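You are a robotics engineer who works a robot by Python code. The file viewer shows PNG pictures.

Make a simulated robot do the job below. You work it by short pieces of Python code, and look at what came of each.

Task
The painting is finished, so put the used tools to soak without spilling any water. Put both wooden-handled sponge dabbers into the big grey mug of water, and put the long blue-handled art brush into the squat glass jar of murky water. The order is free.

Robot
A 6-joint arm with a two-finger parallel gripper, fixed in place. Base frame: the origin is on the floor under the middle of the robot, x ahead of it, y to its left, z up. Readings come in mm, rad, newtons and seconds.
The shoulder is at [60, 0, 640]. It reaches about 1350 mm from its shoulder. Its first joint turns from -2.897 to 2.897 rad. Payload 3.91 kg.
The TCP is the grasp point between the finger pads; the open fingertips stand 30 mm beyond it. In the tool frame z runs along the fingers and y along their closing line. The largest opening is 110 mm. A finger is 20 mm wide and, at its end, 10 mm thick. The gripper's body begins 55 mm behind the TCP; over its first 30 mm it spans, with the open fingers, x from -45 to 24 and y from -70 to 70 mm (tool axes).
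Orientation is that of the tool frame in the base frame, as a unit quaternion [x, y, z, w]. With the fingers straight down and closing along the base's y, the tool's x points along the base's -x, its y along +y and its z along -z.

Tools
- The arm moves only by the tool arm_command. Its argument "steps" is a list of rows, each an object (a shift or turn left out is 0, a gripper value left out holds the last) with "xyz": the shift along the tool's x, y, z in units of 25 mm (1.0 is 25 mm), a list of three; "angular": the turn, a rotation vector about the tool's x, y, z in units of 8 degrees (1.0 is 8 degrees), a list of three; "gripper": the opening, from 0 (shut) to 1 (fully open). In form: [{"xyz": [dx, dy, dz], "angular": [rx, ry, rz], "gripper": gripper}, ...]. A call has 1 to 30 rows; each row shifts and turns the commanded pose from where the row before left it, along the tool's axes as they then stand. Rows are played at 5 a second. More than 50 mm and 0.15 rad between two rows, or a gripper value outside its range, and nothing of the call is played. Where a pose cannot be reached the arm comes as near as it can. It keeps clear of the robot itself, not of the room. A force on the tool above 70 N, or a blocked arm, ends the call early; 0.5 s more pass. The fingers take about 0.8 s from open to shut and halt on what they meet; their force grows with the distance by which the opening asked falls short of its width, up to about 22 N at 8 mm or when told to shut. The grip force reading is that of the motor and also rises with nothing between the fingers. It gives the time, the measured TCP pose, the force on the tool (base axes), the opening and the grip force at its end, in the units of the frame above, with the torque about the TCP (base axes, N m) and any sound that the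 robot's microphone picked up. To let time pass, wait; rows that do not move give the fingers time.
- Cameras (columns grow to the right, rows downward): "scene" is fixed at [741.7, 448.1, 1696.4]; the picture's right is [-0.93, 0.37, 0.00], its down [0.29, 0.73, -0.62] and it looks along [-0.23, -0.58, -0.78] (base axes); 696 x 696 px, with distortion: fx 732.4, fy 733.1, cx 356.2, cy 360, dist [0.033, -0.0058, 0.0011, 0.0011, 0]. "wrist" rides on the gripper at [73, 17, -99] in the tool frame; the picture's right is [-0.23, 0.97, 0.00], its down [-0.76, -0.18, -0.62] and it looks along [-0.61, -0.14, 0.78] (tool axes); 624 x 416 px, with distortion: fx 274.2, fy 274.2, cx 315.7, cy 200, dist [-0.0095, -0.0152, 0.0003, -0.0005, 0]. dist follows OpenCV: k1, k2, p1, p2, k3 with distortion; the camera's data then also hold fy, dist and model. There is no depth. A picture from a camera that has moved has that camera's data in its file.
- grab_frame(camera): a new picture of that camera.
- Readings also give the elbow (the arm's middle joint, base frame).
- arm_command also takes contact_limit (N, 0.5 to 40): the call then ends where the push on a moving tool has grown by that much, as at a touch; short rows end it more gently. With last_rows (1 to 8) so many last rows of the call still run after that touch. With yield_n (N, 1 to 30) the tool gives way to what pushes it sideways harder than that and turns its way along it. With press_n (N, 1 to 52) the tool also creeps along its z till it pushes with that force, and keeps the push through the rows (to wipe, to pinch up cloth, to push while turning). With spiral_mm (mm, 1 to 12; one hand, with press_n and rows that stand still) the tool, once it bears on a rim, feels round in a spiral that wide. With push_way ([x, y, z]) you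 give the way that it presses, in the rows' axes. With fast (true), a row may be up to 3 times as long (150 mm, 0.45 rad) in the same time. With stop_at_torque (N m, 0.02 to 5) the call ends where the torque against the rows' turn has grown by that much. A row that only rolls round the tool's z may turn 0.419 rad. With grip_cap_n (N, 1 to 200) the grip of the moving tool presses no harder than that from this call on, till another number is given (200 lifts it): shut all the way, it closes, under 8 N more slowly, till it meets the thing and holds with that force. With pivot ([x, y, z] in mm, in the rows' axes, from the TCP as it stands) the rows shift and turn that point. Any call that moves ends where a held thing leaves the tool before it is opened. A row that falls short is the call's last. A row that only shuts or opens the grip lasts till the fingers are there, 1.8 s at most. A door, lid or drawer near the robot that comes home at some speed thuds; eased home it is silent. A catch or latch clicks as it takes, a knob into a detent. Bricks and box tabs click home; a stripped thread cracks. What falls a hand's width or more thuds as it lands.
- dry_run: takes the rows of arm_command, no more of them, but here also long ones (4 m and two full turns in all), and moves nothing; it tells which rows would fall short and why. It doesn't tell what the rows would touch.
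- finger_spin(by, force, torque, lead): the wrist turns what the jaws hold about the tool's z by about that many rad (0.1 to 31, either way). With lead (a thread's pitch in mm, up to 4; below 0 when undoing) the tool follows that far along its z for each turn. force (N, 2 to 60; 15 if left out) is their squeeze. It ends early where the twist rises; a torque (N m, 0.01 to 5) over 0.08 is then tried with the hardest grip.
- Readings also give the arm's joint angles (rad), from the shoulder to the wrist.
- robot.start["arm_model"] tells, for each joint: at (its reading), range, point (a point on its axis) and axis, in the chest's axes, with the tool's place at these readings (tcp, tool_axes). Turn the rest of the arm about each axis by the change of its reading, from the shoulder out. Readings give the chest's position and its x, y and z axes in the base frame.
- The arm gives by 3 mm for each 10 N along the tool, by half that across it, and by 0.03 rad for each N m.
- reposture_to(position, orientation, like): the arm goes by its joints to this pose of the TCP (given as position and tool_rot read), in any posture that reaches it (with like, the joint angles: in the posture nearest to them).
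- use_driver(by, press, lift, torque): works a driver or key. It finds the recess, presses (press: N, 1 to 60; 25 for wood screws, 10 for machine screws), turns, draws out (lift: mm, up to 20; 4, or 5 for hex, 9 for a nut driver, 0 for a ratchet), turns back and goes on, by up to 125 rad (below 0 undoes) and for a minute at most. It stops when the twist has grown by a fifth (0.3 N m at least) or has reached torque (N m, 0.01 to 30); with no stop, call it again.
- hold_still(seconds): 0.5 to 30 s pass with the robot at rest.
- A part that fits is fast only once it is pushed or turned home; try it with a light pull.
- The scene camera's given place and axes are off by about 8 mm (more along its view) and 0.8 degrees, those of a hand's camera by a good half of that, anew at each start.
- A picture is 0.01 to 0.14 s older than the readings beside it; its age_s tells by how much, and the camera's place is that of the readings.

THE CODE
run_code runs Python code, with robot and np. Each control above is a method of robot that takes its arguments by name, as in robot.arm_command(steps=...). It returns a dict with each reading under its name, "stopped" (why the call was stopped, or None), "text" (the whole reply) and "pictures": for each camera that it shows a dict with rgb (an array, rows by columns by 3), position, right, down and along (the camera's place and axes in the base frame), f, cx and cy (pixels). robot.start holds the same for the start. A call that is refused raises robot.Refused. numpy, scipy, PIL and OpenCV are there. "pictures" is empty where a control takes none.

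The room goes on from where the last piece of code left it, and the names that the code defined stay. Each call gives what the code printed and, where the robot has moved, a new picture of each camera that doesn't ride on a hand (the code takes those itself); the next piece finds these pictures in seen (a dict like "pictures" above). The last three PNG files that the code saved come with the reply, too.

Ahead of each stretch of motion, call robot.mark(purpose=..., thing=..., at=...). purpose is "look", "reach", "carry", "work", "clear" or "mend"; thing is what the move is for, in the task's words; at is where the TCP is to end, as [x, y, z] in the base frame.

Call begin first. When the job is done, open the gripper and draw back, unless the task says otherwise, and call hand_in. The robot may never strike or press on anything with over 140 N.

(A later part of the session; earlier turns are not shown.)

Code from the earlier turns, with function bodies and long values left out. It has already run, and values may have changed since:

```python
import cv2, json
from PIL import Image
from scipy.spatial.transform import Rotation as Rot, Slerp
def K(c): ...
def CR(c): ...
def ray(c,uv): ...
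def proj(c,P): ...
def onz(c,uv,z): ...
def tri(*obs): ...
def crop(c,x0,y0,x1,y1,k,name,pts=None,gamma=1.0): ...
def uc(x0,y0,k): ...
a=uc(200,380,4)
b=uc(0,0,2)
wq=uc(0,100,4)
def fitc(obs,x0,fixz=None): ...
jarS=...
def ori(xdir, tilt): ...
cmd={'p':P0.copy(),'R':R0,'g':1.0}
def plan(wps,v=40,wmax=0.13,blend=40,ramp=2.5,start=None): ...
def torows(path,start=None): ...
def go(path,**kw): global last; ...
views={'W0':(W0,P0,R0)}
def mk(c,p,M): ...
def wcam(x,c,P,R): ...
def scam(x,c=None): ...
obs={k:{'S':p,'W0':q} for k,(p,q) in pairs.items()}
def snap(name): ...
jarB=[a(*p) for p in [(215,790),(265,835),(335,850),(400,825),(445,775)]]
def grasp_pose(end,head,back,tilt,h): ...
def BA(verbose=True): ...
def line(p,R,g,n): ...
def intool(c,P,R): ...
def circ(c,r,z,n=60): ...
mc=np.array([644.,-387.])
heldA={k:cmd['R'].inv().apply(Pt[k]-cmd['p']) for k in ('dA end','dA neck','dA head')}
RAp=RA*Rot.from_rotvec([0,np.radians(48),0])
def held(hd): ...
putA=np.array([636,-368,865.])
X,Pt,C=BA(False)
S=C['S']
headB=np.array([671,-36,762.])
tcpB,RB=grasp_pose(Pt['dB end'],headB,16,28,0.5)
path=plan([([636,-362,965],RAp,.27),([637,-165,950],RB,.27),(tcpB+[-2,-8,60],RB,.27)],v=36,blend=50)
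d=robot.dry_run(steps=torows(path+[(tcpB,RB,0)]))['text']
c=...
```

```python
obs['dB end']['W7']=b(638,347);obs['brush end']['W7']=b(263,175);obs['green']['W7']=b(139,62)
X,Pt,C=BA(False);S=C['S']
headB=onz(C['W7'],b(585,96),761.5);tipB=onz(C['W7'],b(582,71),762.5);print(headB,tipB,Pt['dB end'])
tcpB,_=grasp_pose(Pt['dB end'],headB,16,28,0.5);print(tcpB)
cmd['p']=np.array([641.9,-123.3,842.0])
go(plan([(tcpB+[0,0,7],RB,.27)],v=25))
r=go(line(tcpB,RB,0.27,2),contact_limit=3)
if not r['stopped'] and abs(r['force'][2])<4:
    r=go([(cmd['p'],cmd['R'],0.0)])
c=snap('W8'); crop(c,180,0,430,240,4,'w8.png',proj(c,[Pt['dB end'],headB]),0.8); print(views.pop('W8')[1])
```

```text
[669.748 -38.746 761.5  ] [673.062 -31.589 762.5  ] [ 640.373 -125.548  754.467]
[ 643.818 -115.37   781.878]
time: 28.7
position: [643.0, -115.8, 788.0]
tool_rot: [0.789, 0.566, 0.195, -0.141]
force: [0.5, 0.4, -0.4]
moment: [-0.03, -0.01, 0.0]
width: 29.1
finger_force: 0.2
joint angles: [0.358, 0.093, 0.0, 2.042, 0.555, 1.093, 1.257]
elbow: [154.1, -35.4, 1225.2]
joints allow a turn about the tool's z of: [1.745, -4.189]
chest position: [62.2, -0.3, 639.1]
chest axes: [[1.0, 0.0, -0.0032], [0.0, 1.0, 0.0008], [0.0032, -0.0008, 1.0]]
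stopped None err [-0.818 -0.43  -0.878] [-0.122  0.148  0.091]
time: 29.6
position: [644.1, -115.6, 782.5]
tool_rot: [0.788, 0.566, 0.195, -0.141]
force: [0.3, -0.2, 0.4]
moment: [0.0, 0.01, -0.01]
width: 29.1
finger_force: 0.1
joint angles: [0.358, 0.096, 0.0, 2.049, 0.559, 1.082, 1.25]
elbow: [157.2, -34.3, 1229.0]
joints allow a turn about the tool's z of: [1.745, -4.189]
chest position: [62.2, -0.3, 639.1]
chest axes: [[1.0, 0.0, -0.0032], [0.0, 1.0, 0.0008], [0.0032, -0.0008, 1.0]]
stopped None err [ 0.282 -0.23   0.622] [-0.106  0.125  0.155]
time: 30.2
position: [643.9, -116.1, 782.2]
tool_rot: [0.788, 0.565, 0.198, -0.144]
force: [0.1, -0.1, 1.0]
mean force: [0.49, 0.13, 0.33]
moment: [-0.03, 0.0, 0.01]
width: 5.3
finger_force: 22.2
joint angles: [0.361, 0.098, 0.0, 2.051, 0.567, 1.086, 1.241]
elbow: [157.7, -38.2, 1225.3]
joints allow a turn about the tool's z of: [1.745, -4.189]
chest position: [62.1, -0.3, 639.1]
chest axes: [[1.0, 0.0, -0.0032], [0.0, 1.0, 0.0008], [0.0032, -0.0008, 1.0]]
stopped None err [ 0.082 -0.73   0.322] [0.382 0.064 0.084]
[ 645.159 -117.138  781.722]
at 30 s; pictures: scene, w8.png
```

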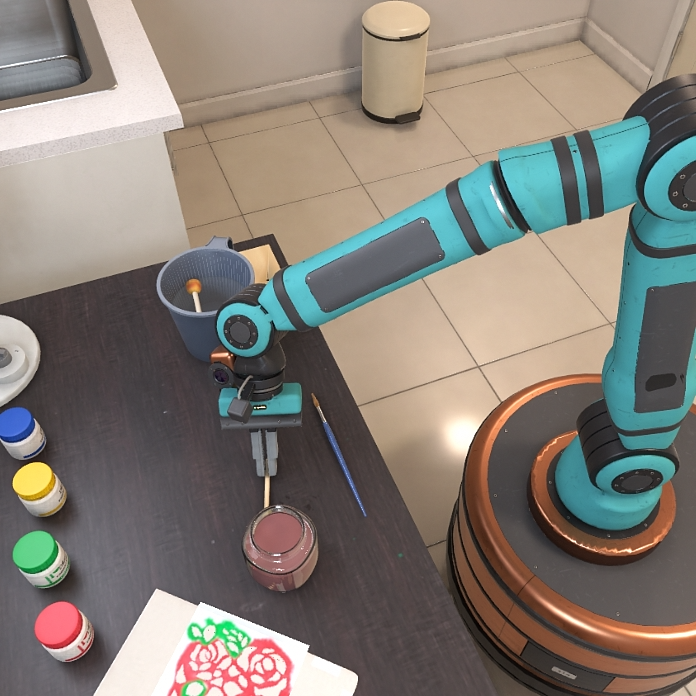

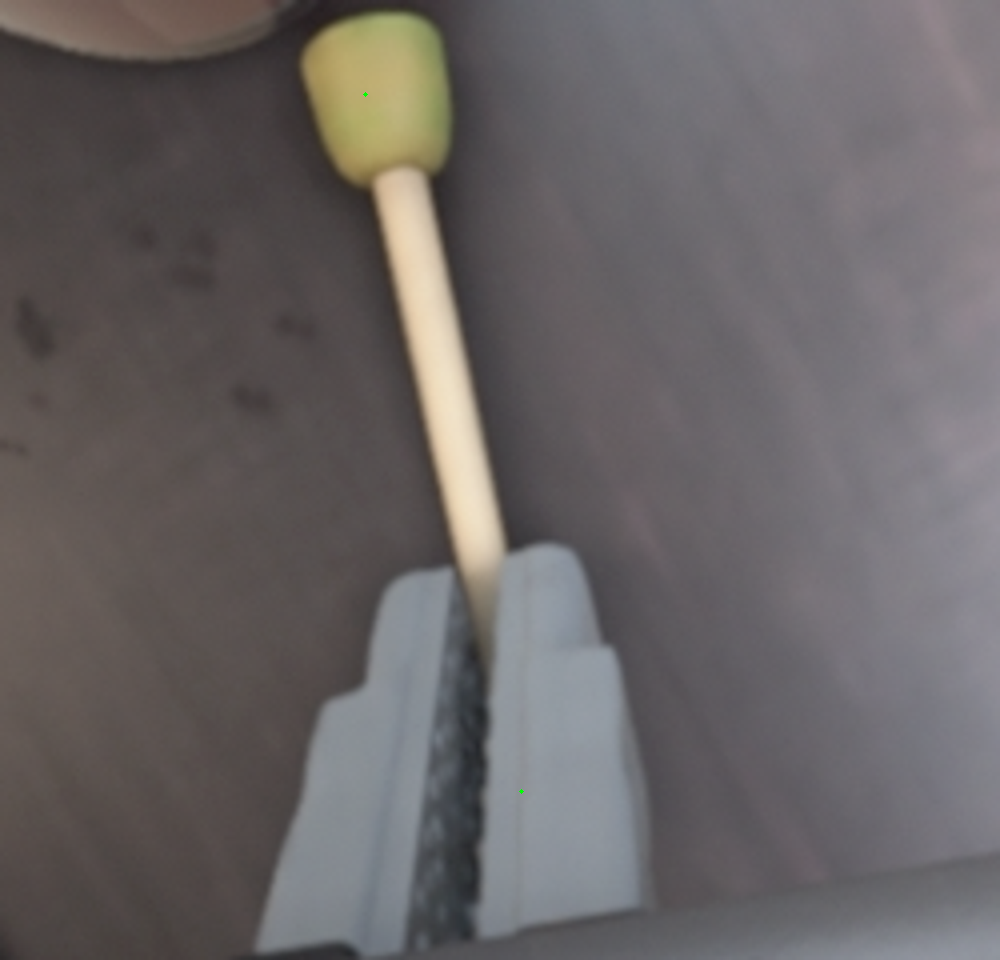

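```python
print(onz(S,(194,286),826),onz(S,(199,311),824))
heldB={k:cmd['R'].inv().apply(v-cmd['p']) for k,v in dict(end=Pt['dB end'],head=headB,tip=tipB).items()};print(heldB)
RBp=RB*Rot.from_rotvec([0,-np.radians(44),0])
putB=np.array([625,-405,872.])
path=plan([([639,-130,900],RB,0),([632,-260,1000],RB*Rot.from_rotvec([0,-np.radians(22),0]),0),([625,-405,995],RBp,0)],v=36,blend=55)
d=robot.dry_run(steps=torows(path+[(putB,RBp,0)]))['text'];print(len(path),d)
if 'every row' in d:
    robot.mark(purpose='carry',thing='second sponge dabber, into the grey mug',at=putB.tolist())
    go(path)
    c=snap('W9'); crop(c,130,0,550,280,3,'w9.png',proj(c,np.vstack([circ(mc,76,884),held(heldB),held(heldB)-[0,0,123]])),0.7);print(views.pop('W9')[1],held(heldB))
```

```text
[ 660.955 -437.22   826.   ] [ 666.892 -382.258  824.   ]
{'end': array([-22.356,   0.011,  19.158]), 'head': array([61.856, -0.086, 55.97 ]), 'tip': array([69.25 ,  0.751, 58.768])}
14 every row is in reach
time: 34.1
position: [623.5, -405.7, 993.7]
tool_rot: [0.805, 0.578, -0.112, 0.079]
force: [-0.6, 0.4, 0.3]
moment: [-0.01, -0.04, -0.03]
width: 5.3
finger_force: 22.3
joint angles: [0.546, 0.141, 0.0, 1.56, -0.272, 1.382, 1.395]
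elbow: [168.1, -69.0, 1219.8]
joints allow a turn about the tool's z of: [1.571, -4.363]
chest position: [62.2, -0.8, 639.1]
chest axes: [[1.0, 0.0, -0.0033], [0.0, 1.0, 0.0015], [0.0033, -0.0015, 1.0]]
stopped None err [-1.5 -0.7 -1.3] [0.281 0.043 0.096]
[ 625.104 -408.424  994.559] [[ 616.402 -430.353  982.746]
 [ 639.078 -363.278  924.149]
 [ 641.907 -357.548  919.42 ]]
at 34 s; pictures: scene, w9.png
```

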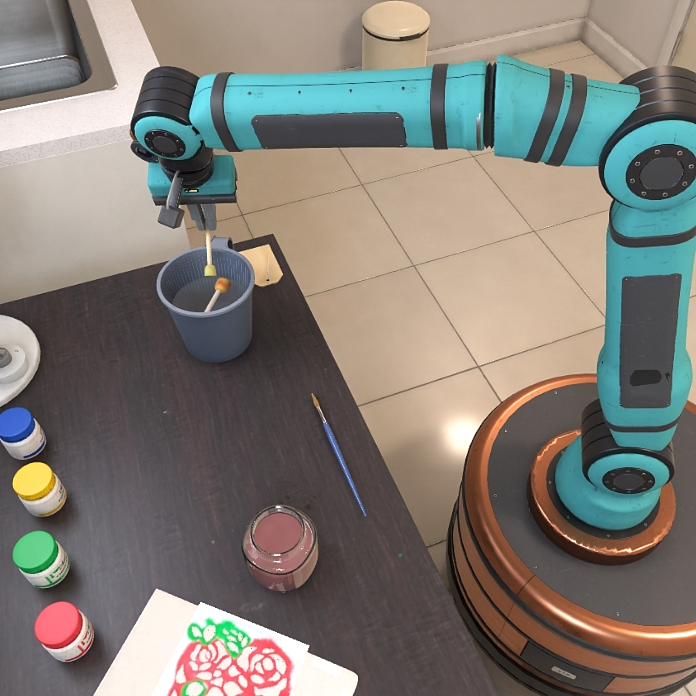

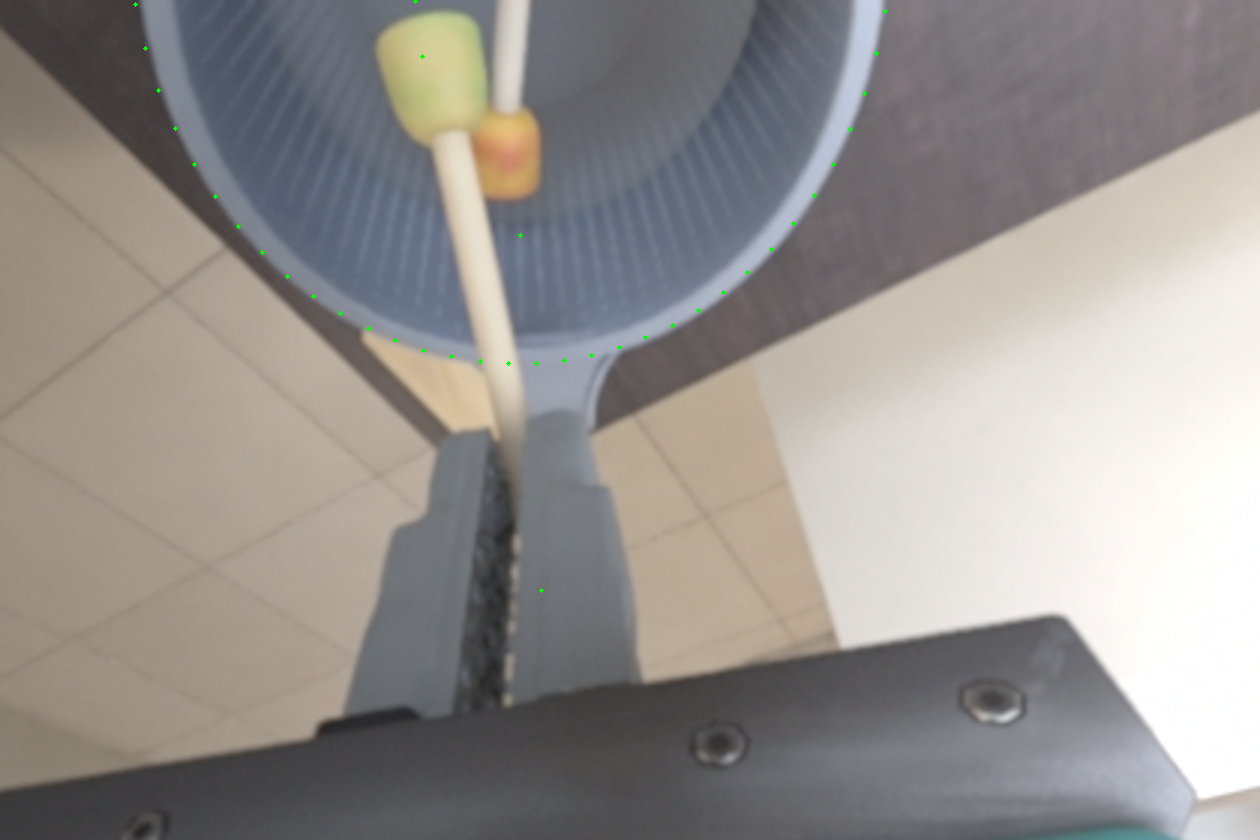

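```python
import time
def top(c,z,name=None,cen=mc,half=80,k=3):
    g=np.arange(-half*k,half*k)/k
    xx,yy=np.meshgrid(cen[0]+g,cen[1]-g)
    uv=proj(c,np.c_[xx.ravel(),yy.ravel(),np.full(xx.size,z)]).reshape(*xx.shape,2).astype(np.float32)
    im=cv2.remap(c['rgb'],uv[...,0],uv[...,1],cv2.INTER_CUBIC)
    cv2.circle(im,(half*k,half*k),64*k,(0,255,0),1)
    return im
fr_=[seen['scene']]
for i in range(3):
    fr_.append(robot.grab_frame(camera='scene')['pictures']['scene'])
wv=snap('tmp');views.pop('tmp')
ims=[top(scam(X,f),827,k=2) for f in fr_]+[top(wv,827,k=2)]
Image.fromarray(np.hstack(ims)).save('t.png')
```

```text
at 39 s; pictures: t.png
```

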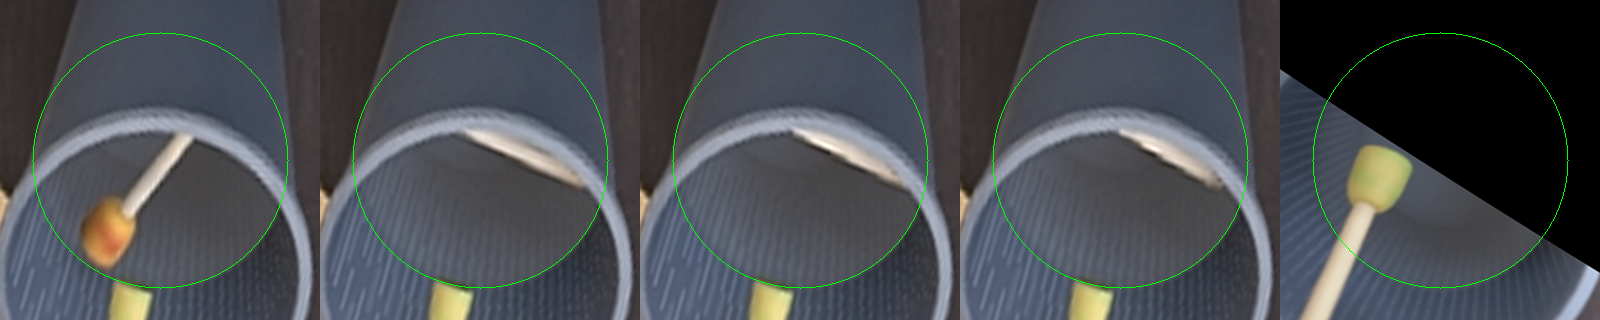

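```python
cmd['p']=np.array([624.4,-406.6,994.3])
putB=np.array([630,-407,868.])
robot.mark(purpose='carry',thing='second sponge dabber, into the grey mug',at=putB.tolist())
r=go(plan([(putB,RBp,0)],v=14,ramp=3))
c=snap('tmp');views.pop('tmp')
if not r['stopped'] and np.linalg.norm(r['force'])<2.5:
    robot.mark(purpose='clear',thing='second sponge dabber in the grey mug',at=[630,-405,965])
    go([(cmd['p'],cmd['R'],0.27)])
c2=snap('tmp');views.pop('tmp')
crop(c,100,0,550,280,2,'w10.png',None,0.7);crop(c2,100,0,550,280,2,'w11.png',None,0.7)
```

```text
time: 41.8
position: [630.5, -407.5, 867.4]
tool_rot: [0.805, 0.578, -0.112, 0.079]
force: [0.1, 0.9, -0.2]
moment: [-0.02, -0.01, 0.01]
width: 5.3
finger_force: 21.6
joint angles: [0.543, 0.185, 0.0, 1.74, -0.291, 1.171, 1.461]
elbow: [191.8, -80.6, 1212.8]
joints allow a turn about the tool's z of: [1.396, -4.363]
chest position: [62.3, -0.8, 639.1]
chest axes: [[1.0, 0.0, -0.0034], [0.0, 1.0, 0.0015], [0.0034, -0.0015, 1.0]]
stopped None err [ 0.5 -0.5 -0.6] [0.281 0.043 0.096]
time: 42.6
position: [631.0, -407.1, 867.9]
tool_rot: [0.805, 0.577, -0.113, 0.078]
force: [-0.1, -0.4, 0.5]
mean force: [0.16, 0.13, 0.13]
moment: [-0.02, -0.03, 0.02]
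width: 29.4
finger_force: 0.0
joint angles: [0.543, 0.185, 0.0, 1.738, -0.29, 1.173, 1.461]
elbow: [191.8, -80.6, 1212.8]
joints allow a turn about the tool's z of: [1.396, -4.363]
chest position: [62.3, -0.8, 639.1]
chest axes: [[1.0, 0.0, -0.0035], [0.0, 1.0, 0.0016], [0.0035, -0.0016, 1.0]]
stopped None err [ 1.  -0.1 -0.1] [ 0.294  0.192 -0.018]
at 43 s; pictures: scene, w10.png, w11.png
```

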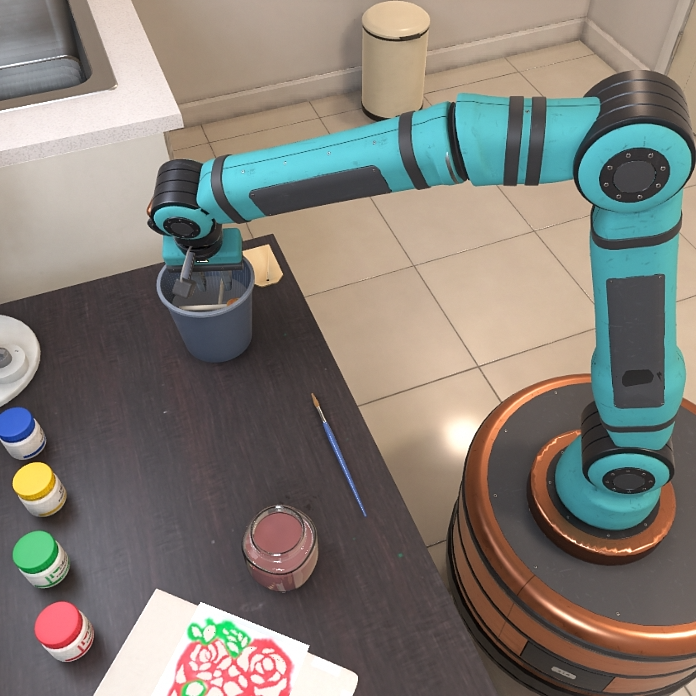

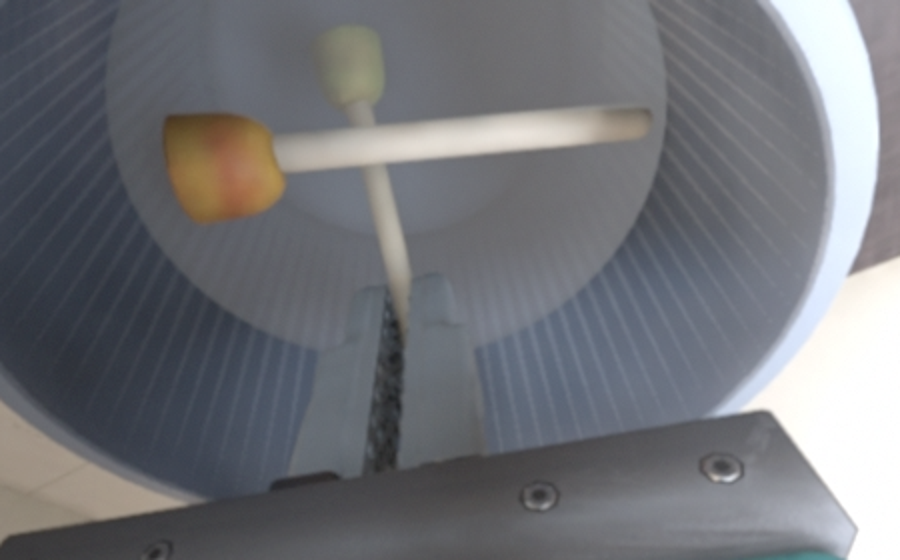

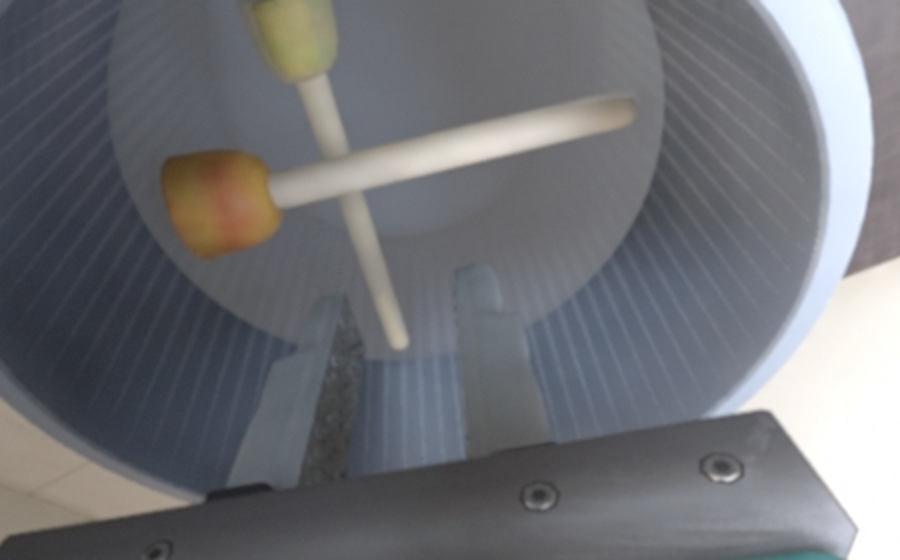

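```python
tcpC,RC=grasp_pose(Pt['brush end'],Pt['brush tip'],78,25,0.3);print(tcpC)
path=plan([([630,-403,965],RBp,.27),([570,-220,945],Slerp([0,1],Rot.concatenate([RBp,RC]))(.6),.27),(tcpC+[0,0,50],RC,.27)],v=36,blend=50)
d=robot.dry_run(steps=torows(path+[(tcpC,RC,0)]))['text'];print(len(path),d)
if 'every row' in d:
    robot.mark(purpose='reach',thing='blue-handled art brush',at=tcpC.tolist())
    go(path)
    c=snap('W12'); crop(c,0,0,624,416,2,'w12.png',proj(c,[Pt[k] for k in ('ferrule','brush tip','brush end')]+[tcpC+RC.apply([10,0,30])+[0,0,4]]),0.8);print(views['W12'][1])
```

```text
[540.941 -62.558 781.911]
16 every row is in reach
time: 50.6
position: [542.4, -59.9, 831.8]
tool_rot: [0.693, 0.687, -0.155, 0.153]
force: [0.0, -0.2, -0.2]
moment: [0.0, -0.02, 0.05]
width: 29.4
finger_force: 0.1
joint angles: [-0.054, -0.12, 0.0, 2.175, -0.48, 1.159, 1.847]
elbow: [33.9, -3.6, 1231.6]
joints allow a turn about the tool's z of: [1.047, -4.712]
chest position: [61.6, 0.2, 639.1]
chest axes: [[1.0, 0.0, -0.0023], [0.0, 1.0, -0.0001], [0.0023, 0.0001, 1.0]]
stopped None err [ 1.459  2.658 -0.111] [-0.163  0.053 -0.258]
[542.532 -62.898 832.212]
at 51 s; pictures: scene, w12.png
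```

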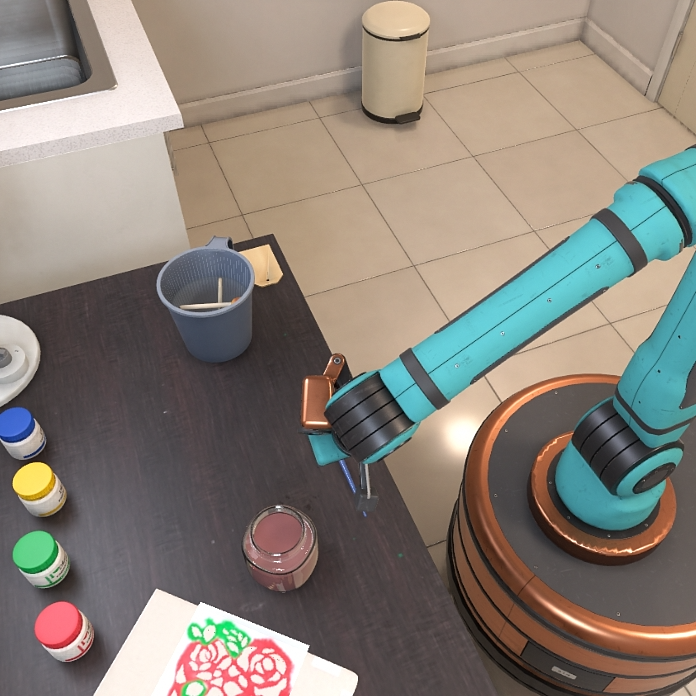

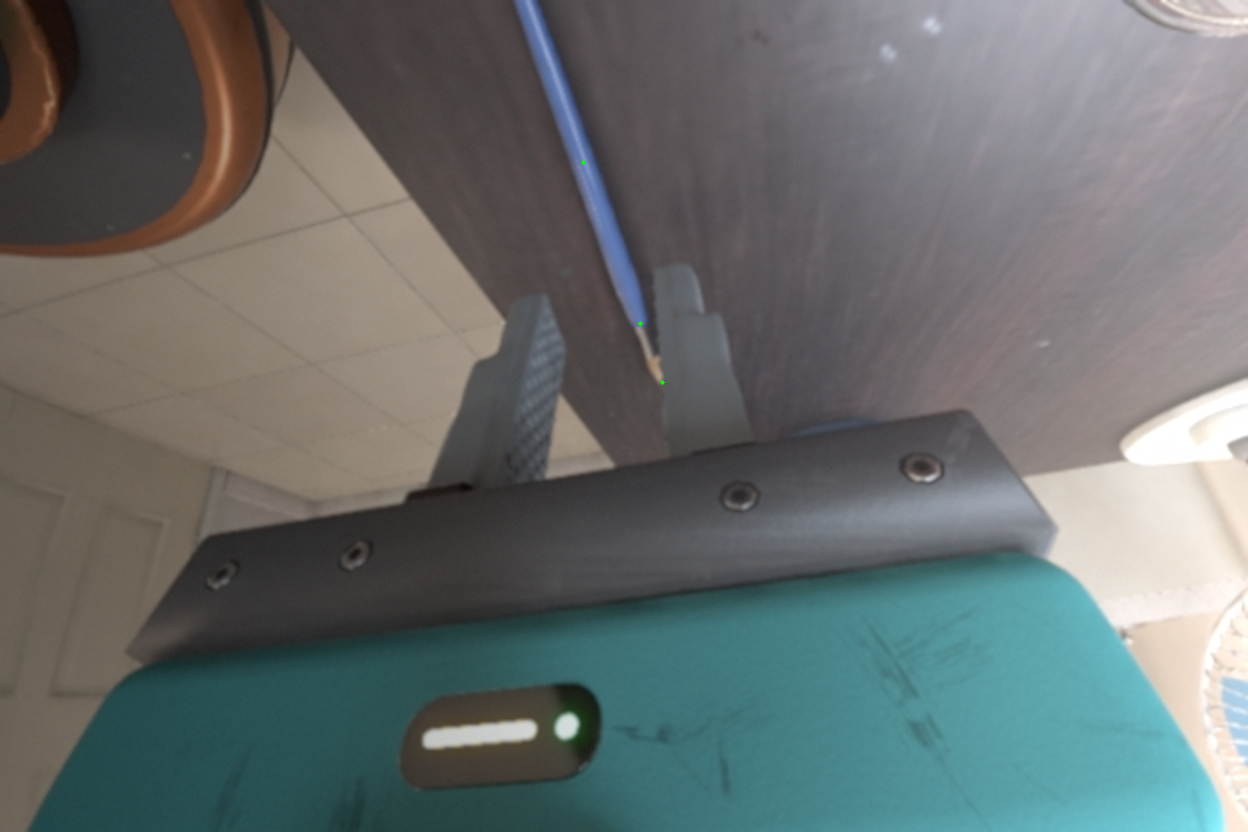

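```python
cmd['p']=np.array([542.0,-61.6,832.0])
tcpC=np.array([540.6,-62,781.3])
go(plan([(tcpC+[0,0,7],RC,.27)],v=25))
r=go(line(tcpC,RC,0.27,2),contact_limit=3)
if not r['stopped'] and abs(r['force'][2])<4:
    r=go([(cmd['p'],cmd['R'],0.0)])
c=snap('tmp'); crop(c,180,0,430,240,4,'w13.png',proj(c,[Pt['ferrule'],Pt['brush tip']]),0.8); print(views.pop('tmp')[1])
W13=c
```

```text
time: 56.1
position: [539.7, -61.4, 789.8]
tool_rot: [0.694, 0.687, -0.154, 0.152]
force: [-0.1, 0.4, -0.1]
moment: [0.03, -0.01, 0.0]
width: 29.4
finger_force: 0.2
joint angles: [-0.052, -0.087, 0.0, 2.229, -0.497, 1.082, 1.89]
elbow: [54.6, -0.4, 1233.8]
joints allow a turn about the tool's z of: [1.047, -4.887]
chest position: [61.7, 0.2, 639.1]
chest axes: [[1.0, 0.0, -0.0024], [0.0, 1.0, 0.0], [0.0024, 0.0, 1.0]]
stopped None err [-0.9  0.6  1.5] [ 0.013  0.035 -0.337]
time: 57.0
position: [539.6, -61.2, 781.9]
tool_rot: [0.694, 0.687, -0.153, 0.152]
force: [-0.3, 0.5, -0.1]
moment: [-0.01, 0.0, 0.01]
width: 29.4
finger_force: 0.0
joint angles: [-0.052, -0.082, 0.0, 2.239, -0.501, 1.068, 1.897]
elbow: [54.2, -1.5, 1235.1]
joints allow a turn about the tool's z of: [1.047, -4.887]
chest position: [61.7, 0.2, 639.1]
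chest axes: [[1.0, 0.0, -0.0025], [0.0, 1.0, 0.0], [0.0025, 0.0, 1.0]]
stopped None err [-1.   0.8  0.6] [ 0.092 -0.044 -0.319]
time: 57.6
position: [540.4, -61.8, 781.6]
tool_rot: [0.693, 0.688, -0.153, 0.152]
force: [-0.2, -0.6, 0.1]
mean force: [0.25, 0.13, 0.21]
moment: [-0.03, 0.01, -0.01]
width: 5.7
finger_force: 22.0
joint angles: [-0.052, -0.08, 0.0, 2.238, -0.501, 1.068, 1.897]
elbow: [58.0, -2.2, 1236.3]
joints allow a turn about the tool's z of: [1.047, -4.887]
chest position: [61.7, 0.2, 639.1]
chest axes: [[1.0, 0.0, -0.0024], [0.0, 1.0, 0.0], [0.0024, 0.0, 1.0]]
stopped None err [-0.2  0.2  0.3] [ 0.092 -0.009 -0.161]
[543.292 -61.492 782.143]
at 58 s; pictures: scene, w13.png
```

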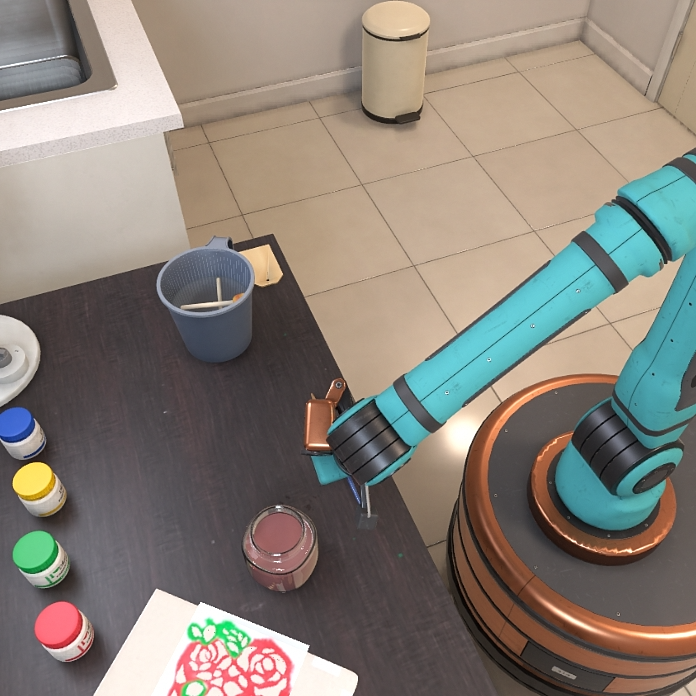

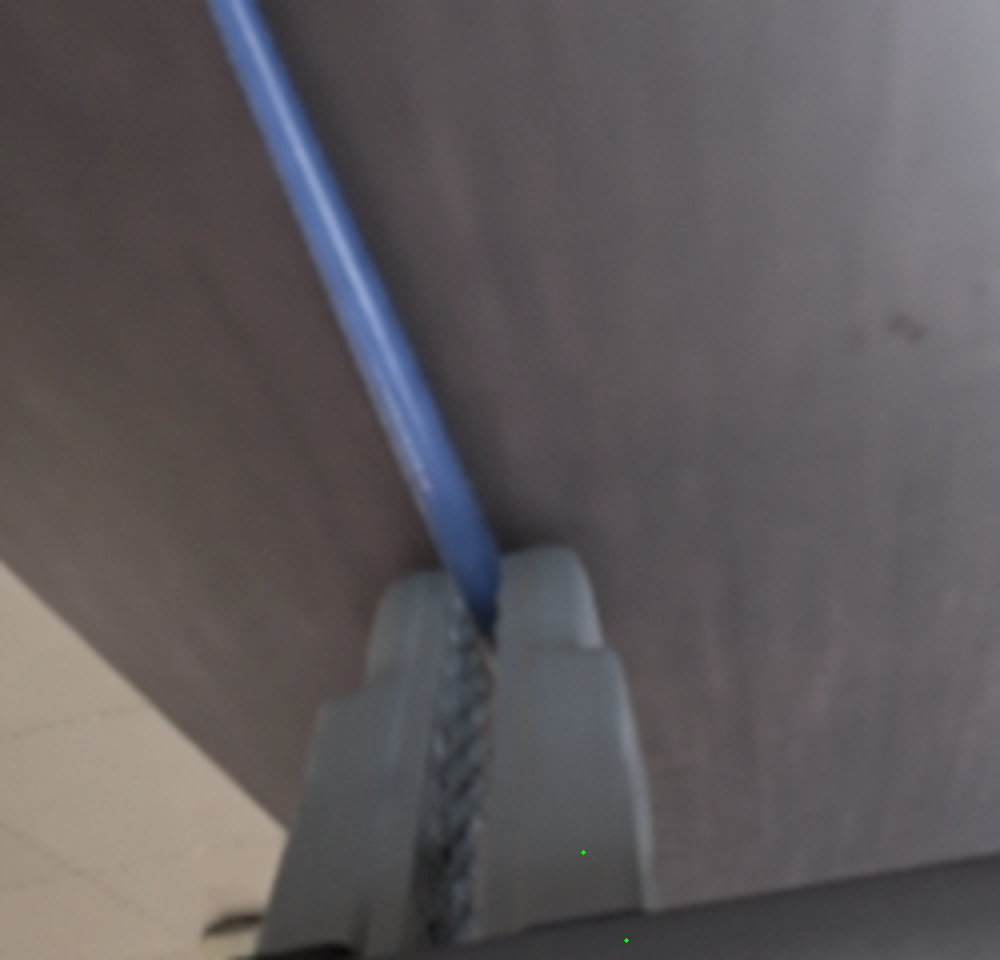

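```python
cmd['p']=np.array([540.5,-61.6,781.8])
heldC={k:cmd['R'].inv().apply(Pt[k]-cmd['p']) for k in ('brush tip','ferrule','brush end')};print(heldC)
print('jar base',fitc([(S,jarB)],[680,0,714,40],X[12]+4))
for z in (835,840,845,850): print(z,fitc([(S,jarS)],[680,0,z,35],z))
jc=np.array([668.5,30.])
pts=np.vstack([circ(jc,34.8,842,40),circ(jc,50,815,40),circ(jc,44,755,40)])
crop(S,230,490,335,600,8,'j0.png',proj(S,pts));crop(C['W1'],310,120,450,250,7,'j1.png',proj(C['W1'],pts));crop(C['W7'],160,0,320,60,6,'j2.png',proj(C['W7'],pts))
```

```text
{'brush tip': array([-126.355,    0.446,   88.022]), 'ferrule': array([-73.803,  -0.025,  63.839]), 'brush end': array([79.338,  0.446, -3.604])}
jar base (array([669.121,  31.387, 743.692,  42.908]), np.float64(0.2592805208331828))
835 (array([667.585,  26.038, 818.563,  34.863]), np.float64(0.5307474776219332))
840 (array([667.983,  28.47 , 844.161,  34.658]), np.float64(0.5276333760414298))
845 (array([668.382,  30.903, 845.   ,  34.454]), np.float64(0.5245192614371945))
850 (array([668.78 ,  33.335, 850.   ,  34.249]), np.float64(0.5214051528579484))
at 58 s; pictures: j0.png, j1.png, j2.png
```

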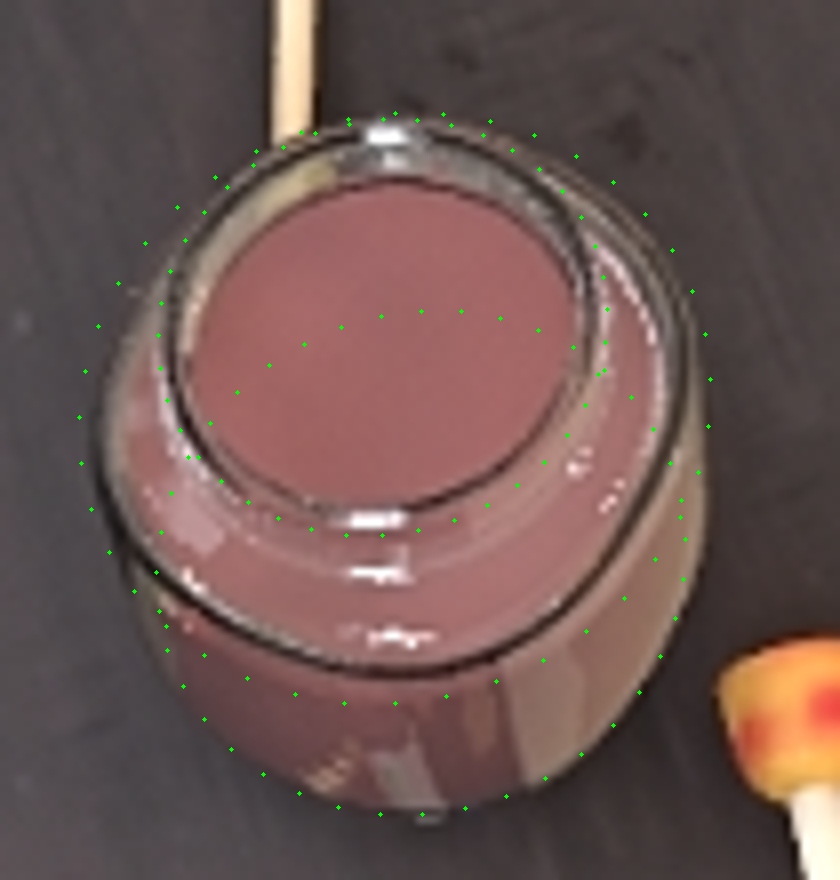

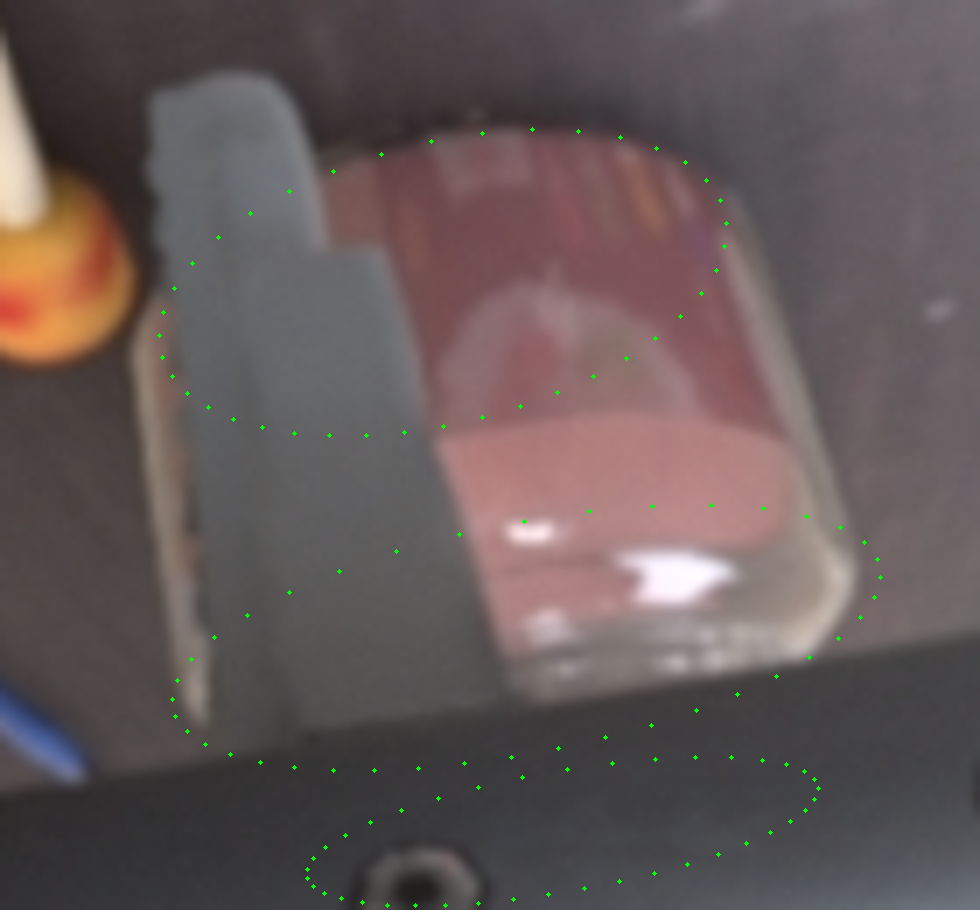

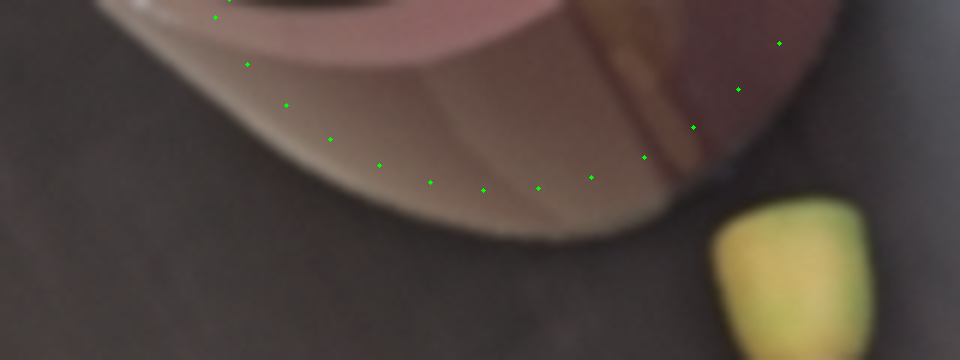

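```python
jc=np.array([667.5,27.])
tipT=heldC['brush tip']*[1,0,1]
RCp=RC*Rot.from_rotvec([0,np.radians(57),0])
ax=RCp.apply(heldC['brush end']-heldC['brush tip']);ax/=np.linalg.norm(ax);print(ax,np.degrees(np.arccos(ax[2])))
overC=np.array([667.5,42,866])-RCp.apply(tipT); putC=np.array([667.5,-4,759])-RCp.apply(tipT);print(overC,putC)
Rm=RC*Rot.from_rotvec([0,np.radians(38),0])
path=plan([(cmd['p']+[0,3,70],RC,0),(np.array([605,-50,882])-Rm.apply(tipT),Rm,0),(overC,RCp,0)],v=32,wmax=.11,blend=55)
for p,R,g in path: print((p+R.apply(tipT)).round(),end=' ')
d=robot.dry_run(steps=torows(path+[(putC,RCp,0)]))['text'];print(len(path),d)
if 'every row' in d:
    robot.mark(purpose='carry',thing='blue-handled art brush, into the glass jar',at=putC.tolist())
    go(path)
    c=snap('W14'); crop(c,130,0,550,280,3,'w14.png',proj(c,np.vstack([circ(jc,34.8,837,40),held(heldC)])),0.8);print(views['W14'][1])
    s=robot.grab_frame(camera='scene')['pictures']['scene']
    crop(s,180,460,400,696,4,'s14.png',proj(S,held(heldC)))
```

```text
[0.002 0.559 0.829] 33.9894237113842
[ 667.766  102.51  1007.605] [667.766  56.51  900.605]
[ 540. -213.  767.] [ 540. -212.  791.] [ 542. -207.  819.] [ 548. -193.  831.] [ 558. -172.  838.] [ 568. -148.  846.] [ 578. -124.  854.] [588. -98. 864.] [599. -71. 872.] [613. -43. 875.] [629. -15. 874.] [648.  13. 869.] [661.  32. 867.] [668.  42. 866.] 14 every row is in reach
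time: 65.8
position: [666.4, 101.1, 1009.3]
tool_rot: [0.681, 0.679, 0.196, -0.195]
force: [-0.4, -0.1, -0.7]
moment: [-0.01, 0.02, -0.02]
width: 5.5
finger_force: 22.2
joint angles: [0.012, 0.016, 0.0, 1.724, 0.567, 1.429, 1.471]
elbow: [116.1, -0.6, 1231.1]
joints allow a turn about the tool's z of: [1.396, -4.363]
chest position: [62.1, 0.2, 639.1]
chest axes: [[1.0, 0.0, -0.0031], [0.0, 1.0, 0.0], [0.0031, 0.0, 1.0]]
stopped None err [-1.366 -1.41   1.695] [ 0.08  -0.033  0.074]
[ 667.227  101.094 1009.038]
at 66 s; pictures: scene, w14.png, s14.png
```

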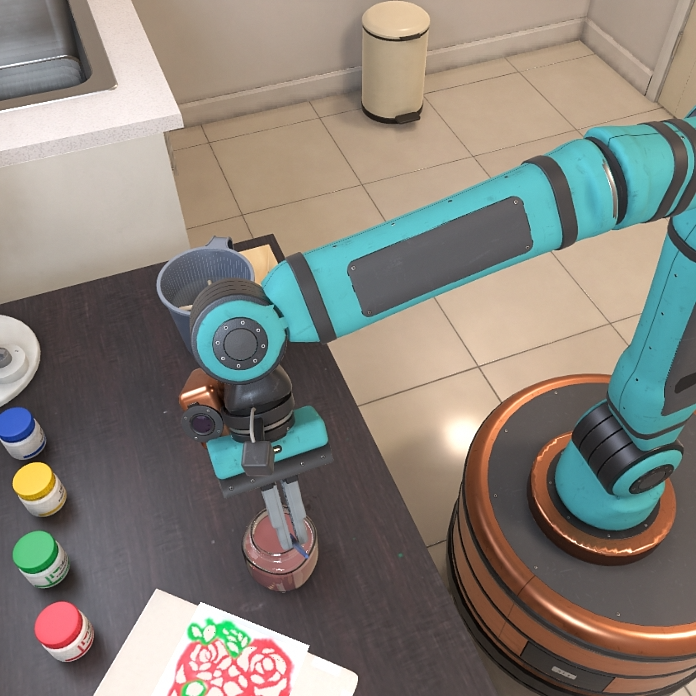

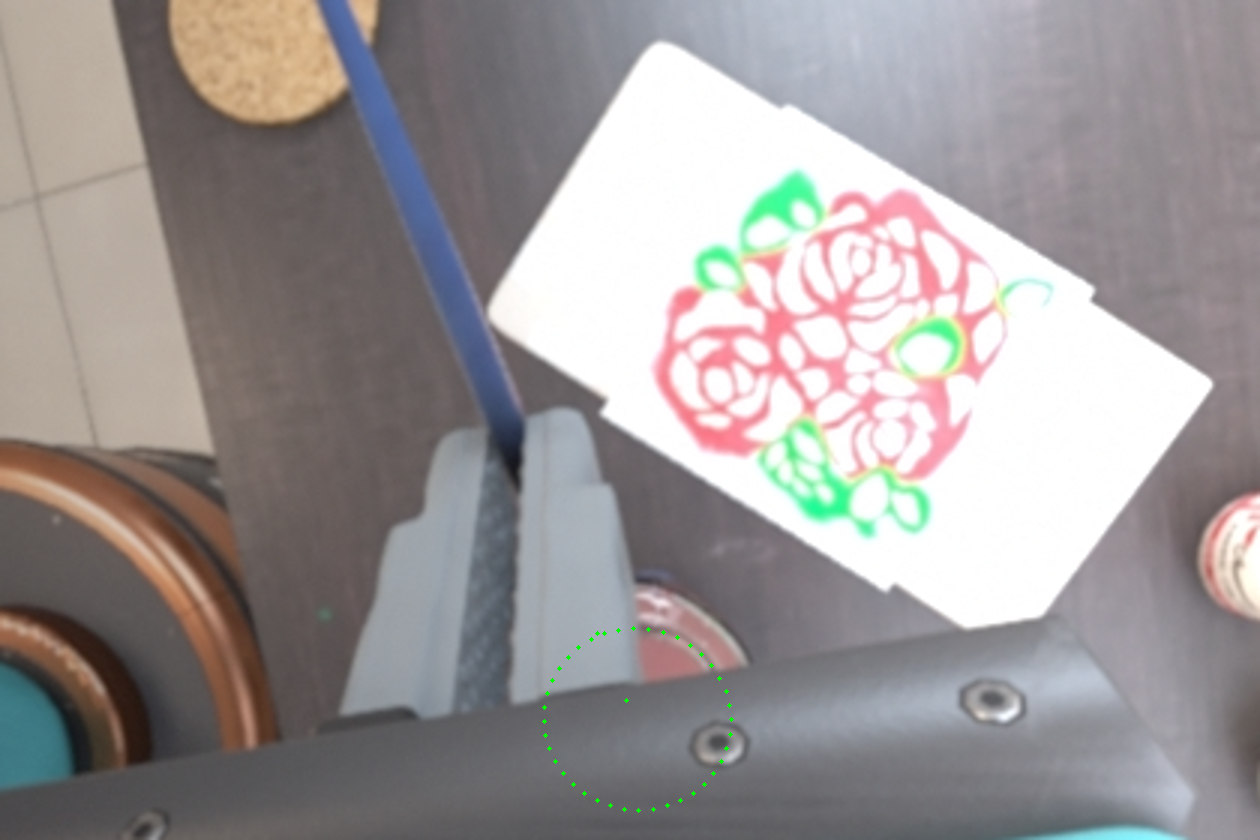

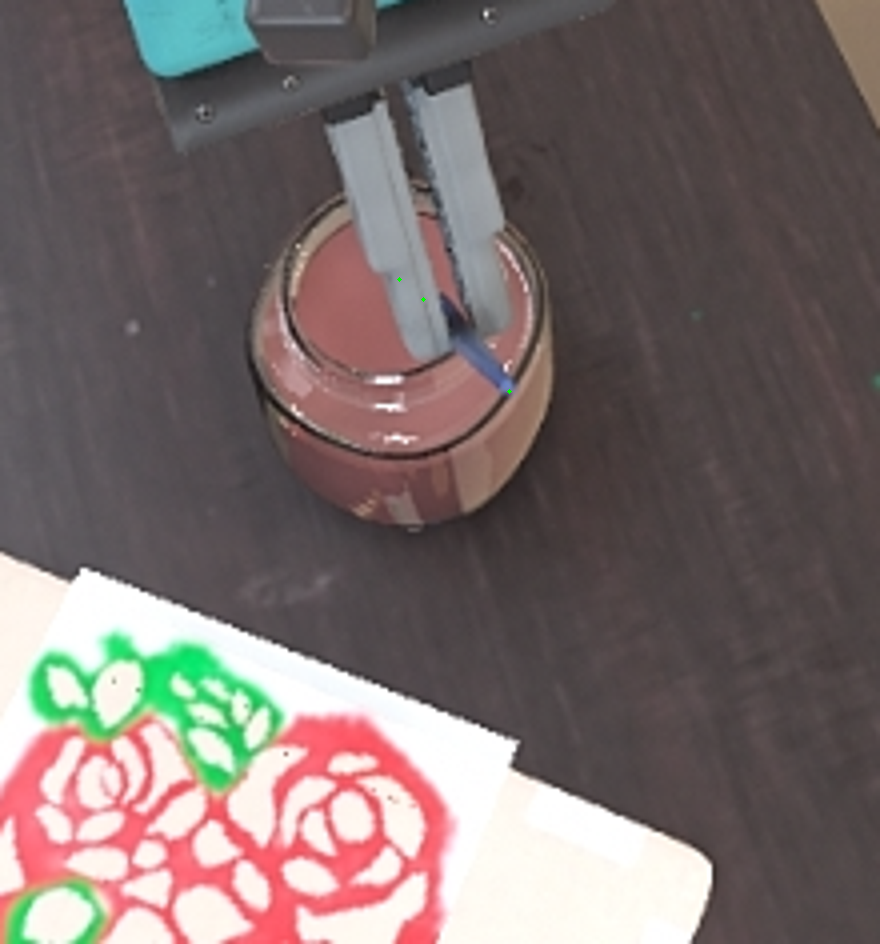

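```python
cmd['p']=np.array([667.0,101.4,1008.8])
putC=np.array([667.7,-3,761])-RCp.apply(tipT)
go(plan([(putC,RCp,0)],v=12,ramp=3))
c=snap('W15'); crop(c,130,0,550,280,3,'w15.png',proj(c,np.vstack([circ(jc,34.8,837,40),circ(jc,30,837,20),held(heldC)])),0.8);print(views['W15'][1])
s=robot.grab_frame(camera='scene')['pictures']['scene']
crop(s,220,470,350,610,7,'s15.png',proj(S,held(heldC)))
```

```text
time: 68.9
position: [667.0, 58.5, 901.5]
tool_rot: [0.681, 0.679, 0.196, -0.195]
force: [-0.2, -0.6, 0.4]
moment: [-0.04, 0.01, -0.04]
width: 5.5
finger_force: 22.0
joint angles: [0.084, 0.054, 0.0, 1.88, 0.581, 1.306, 1.306]
elbow: [138.0, -4.5, 1229.2]
joints allow a turn about the tool's z of: [1.571, -4.189]
chest position: [62.2, 0.1, 639.1]
chest axes: [[1.0, 0.0, -0.0033], [0.0, 1.0, 0.0002], [0.0033, -0.0002, 1.0]]
stopped None err [-0.966  0.99  -1.105] [ 0.08  -0.033  0.074]
[668.357  58.244 902.069]
at 70 s; pictures: scene, w15.png, s15.png
```

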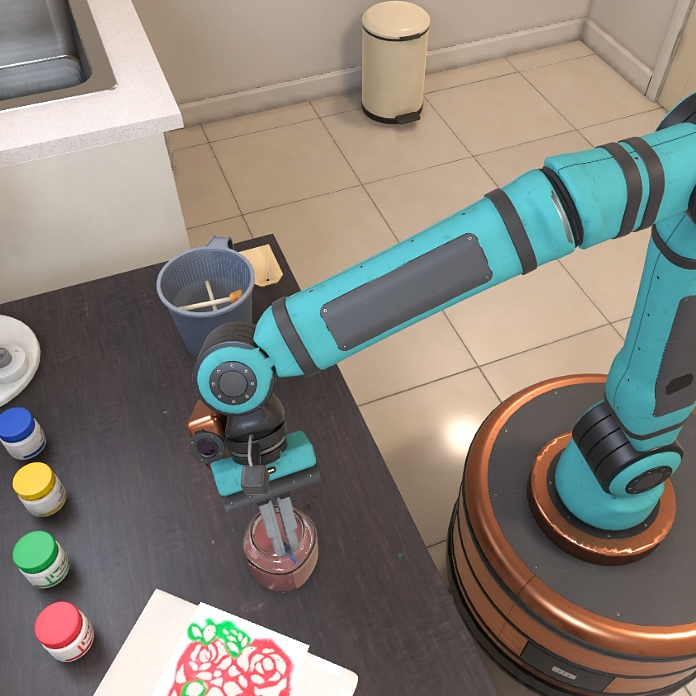

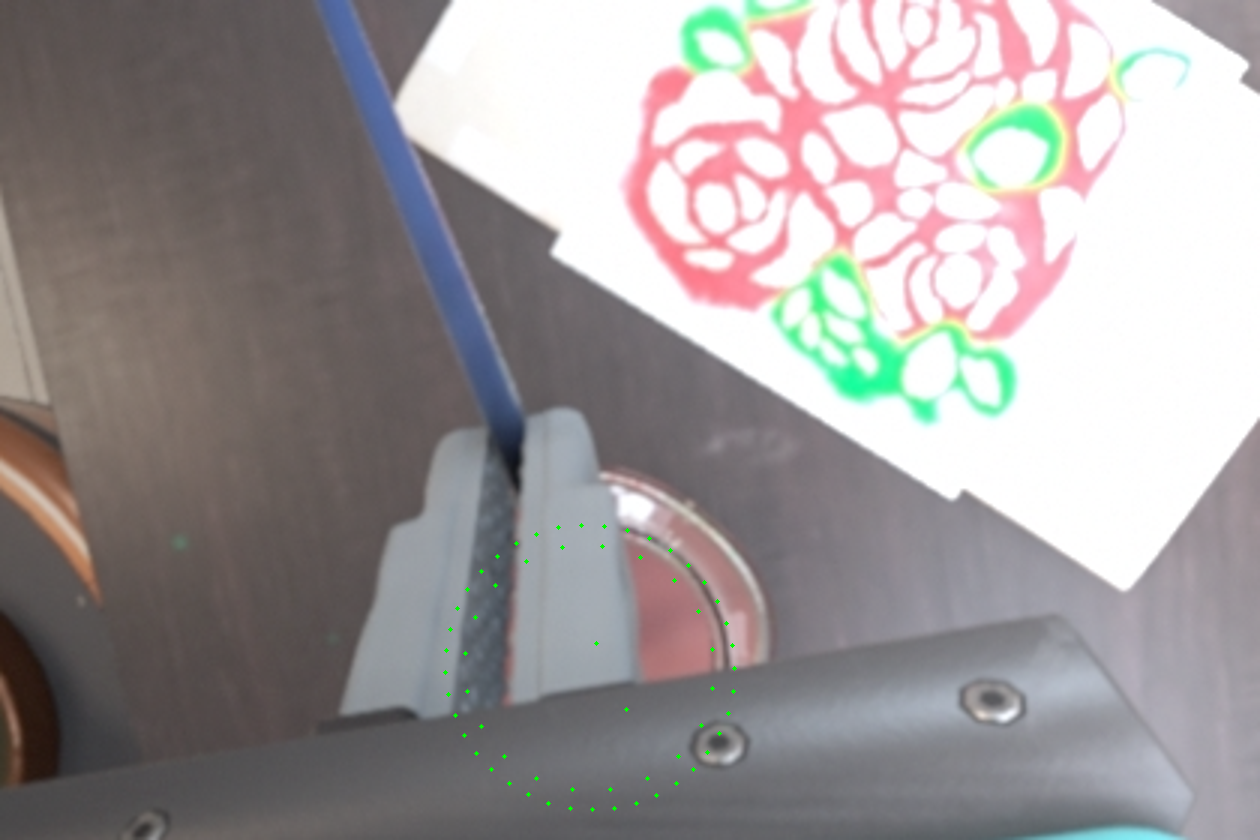

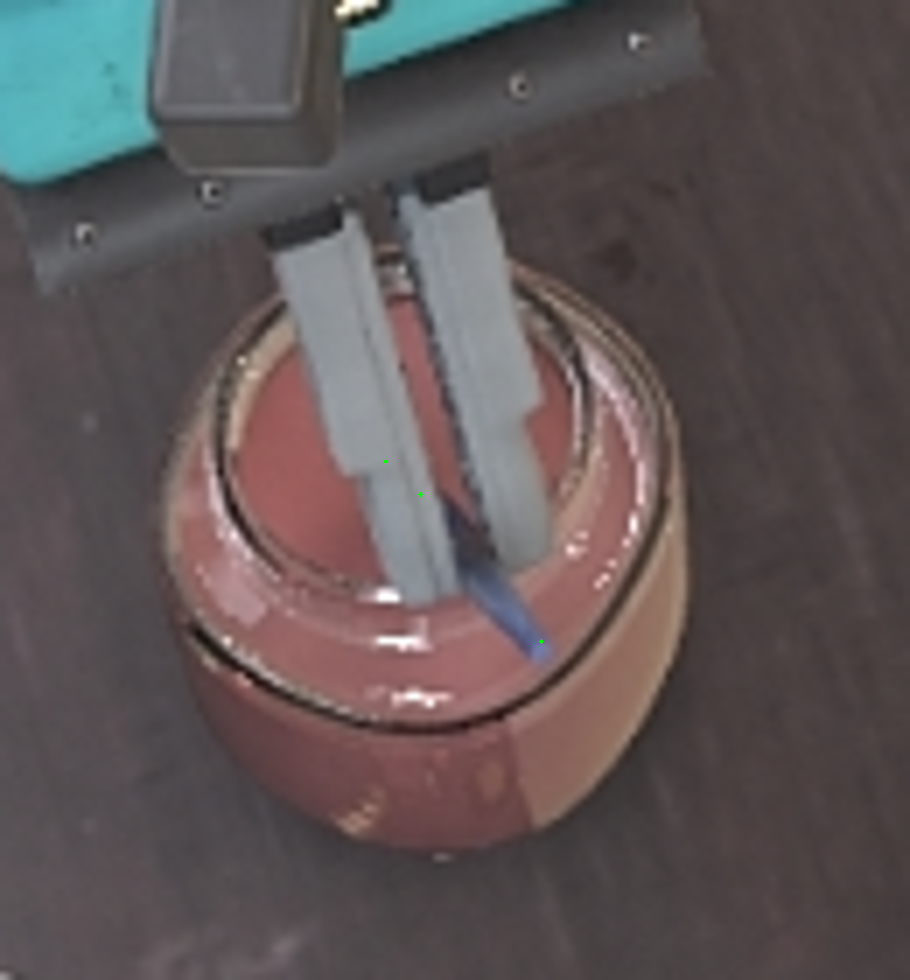

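```python
outC=cmd['p']+RCp.apply([0,0,-110])+[0,0,40]
robot.mark(purpose='clear',thing='blue-handled art brush in the glass jar',at=outC.tolist())
go([(cmd['p'],cmd['R'],0.13),(cmd['p'],cmd['R'],0.35)])
c=snap('tmp');views.pop('tmp'); crop(c,130,0,550,280,3,'w16.png',None,0.8)
s=robot.grab_frame(camera='scene')['pictures']['scene']
crop(s,220,470,350,610,7,'s16.png',proj(S,held(heldC)))
```

```text
time: 70.7
position: [666.7, 58.0, 901.3]
tool_rot: [0.681, 0.678, 0.195, -0.195]
force: [-0.3, -1.0, 0.1]
mean force: [-0.15, 0.19, -0.42]
moment: [-0.03, -0.02, -0.02]
width: 38.6
finger_force: 0.1
joint angles: [0.084, 0.054, 0.0, 1.88, 0.581, 1.306, 1.306]
elbow: [135.3, -9.1, 1228.0]
joints allow a turn about the tool's z of: [1.571, -4.189]
chest position: [62.2, 0.1, 639.1]
chest axes: [[1.0, 0.0, -0.0032], [0.0, 1.0, 0.0001], [0.0032, -0.0001, 1.0]]
stopped None err [-1.266  0.49  -1.305] [0.025 0.067 0.018]
at 71 s; pictures: scene, w16.png, s16.png
```

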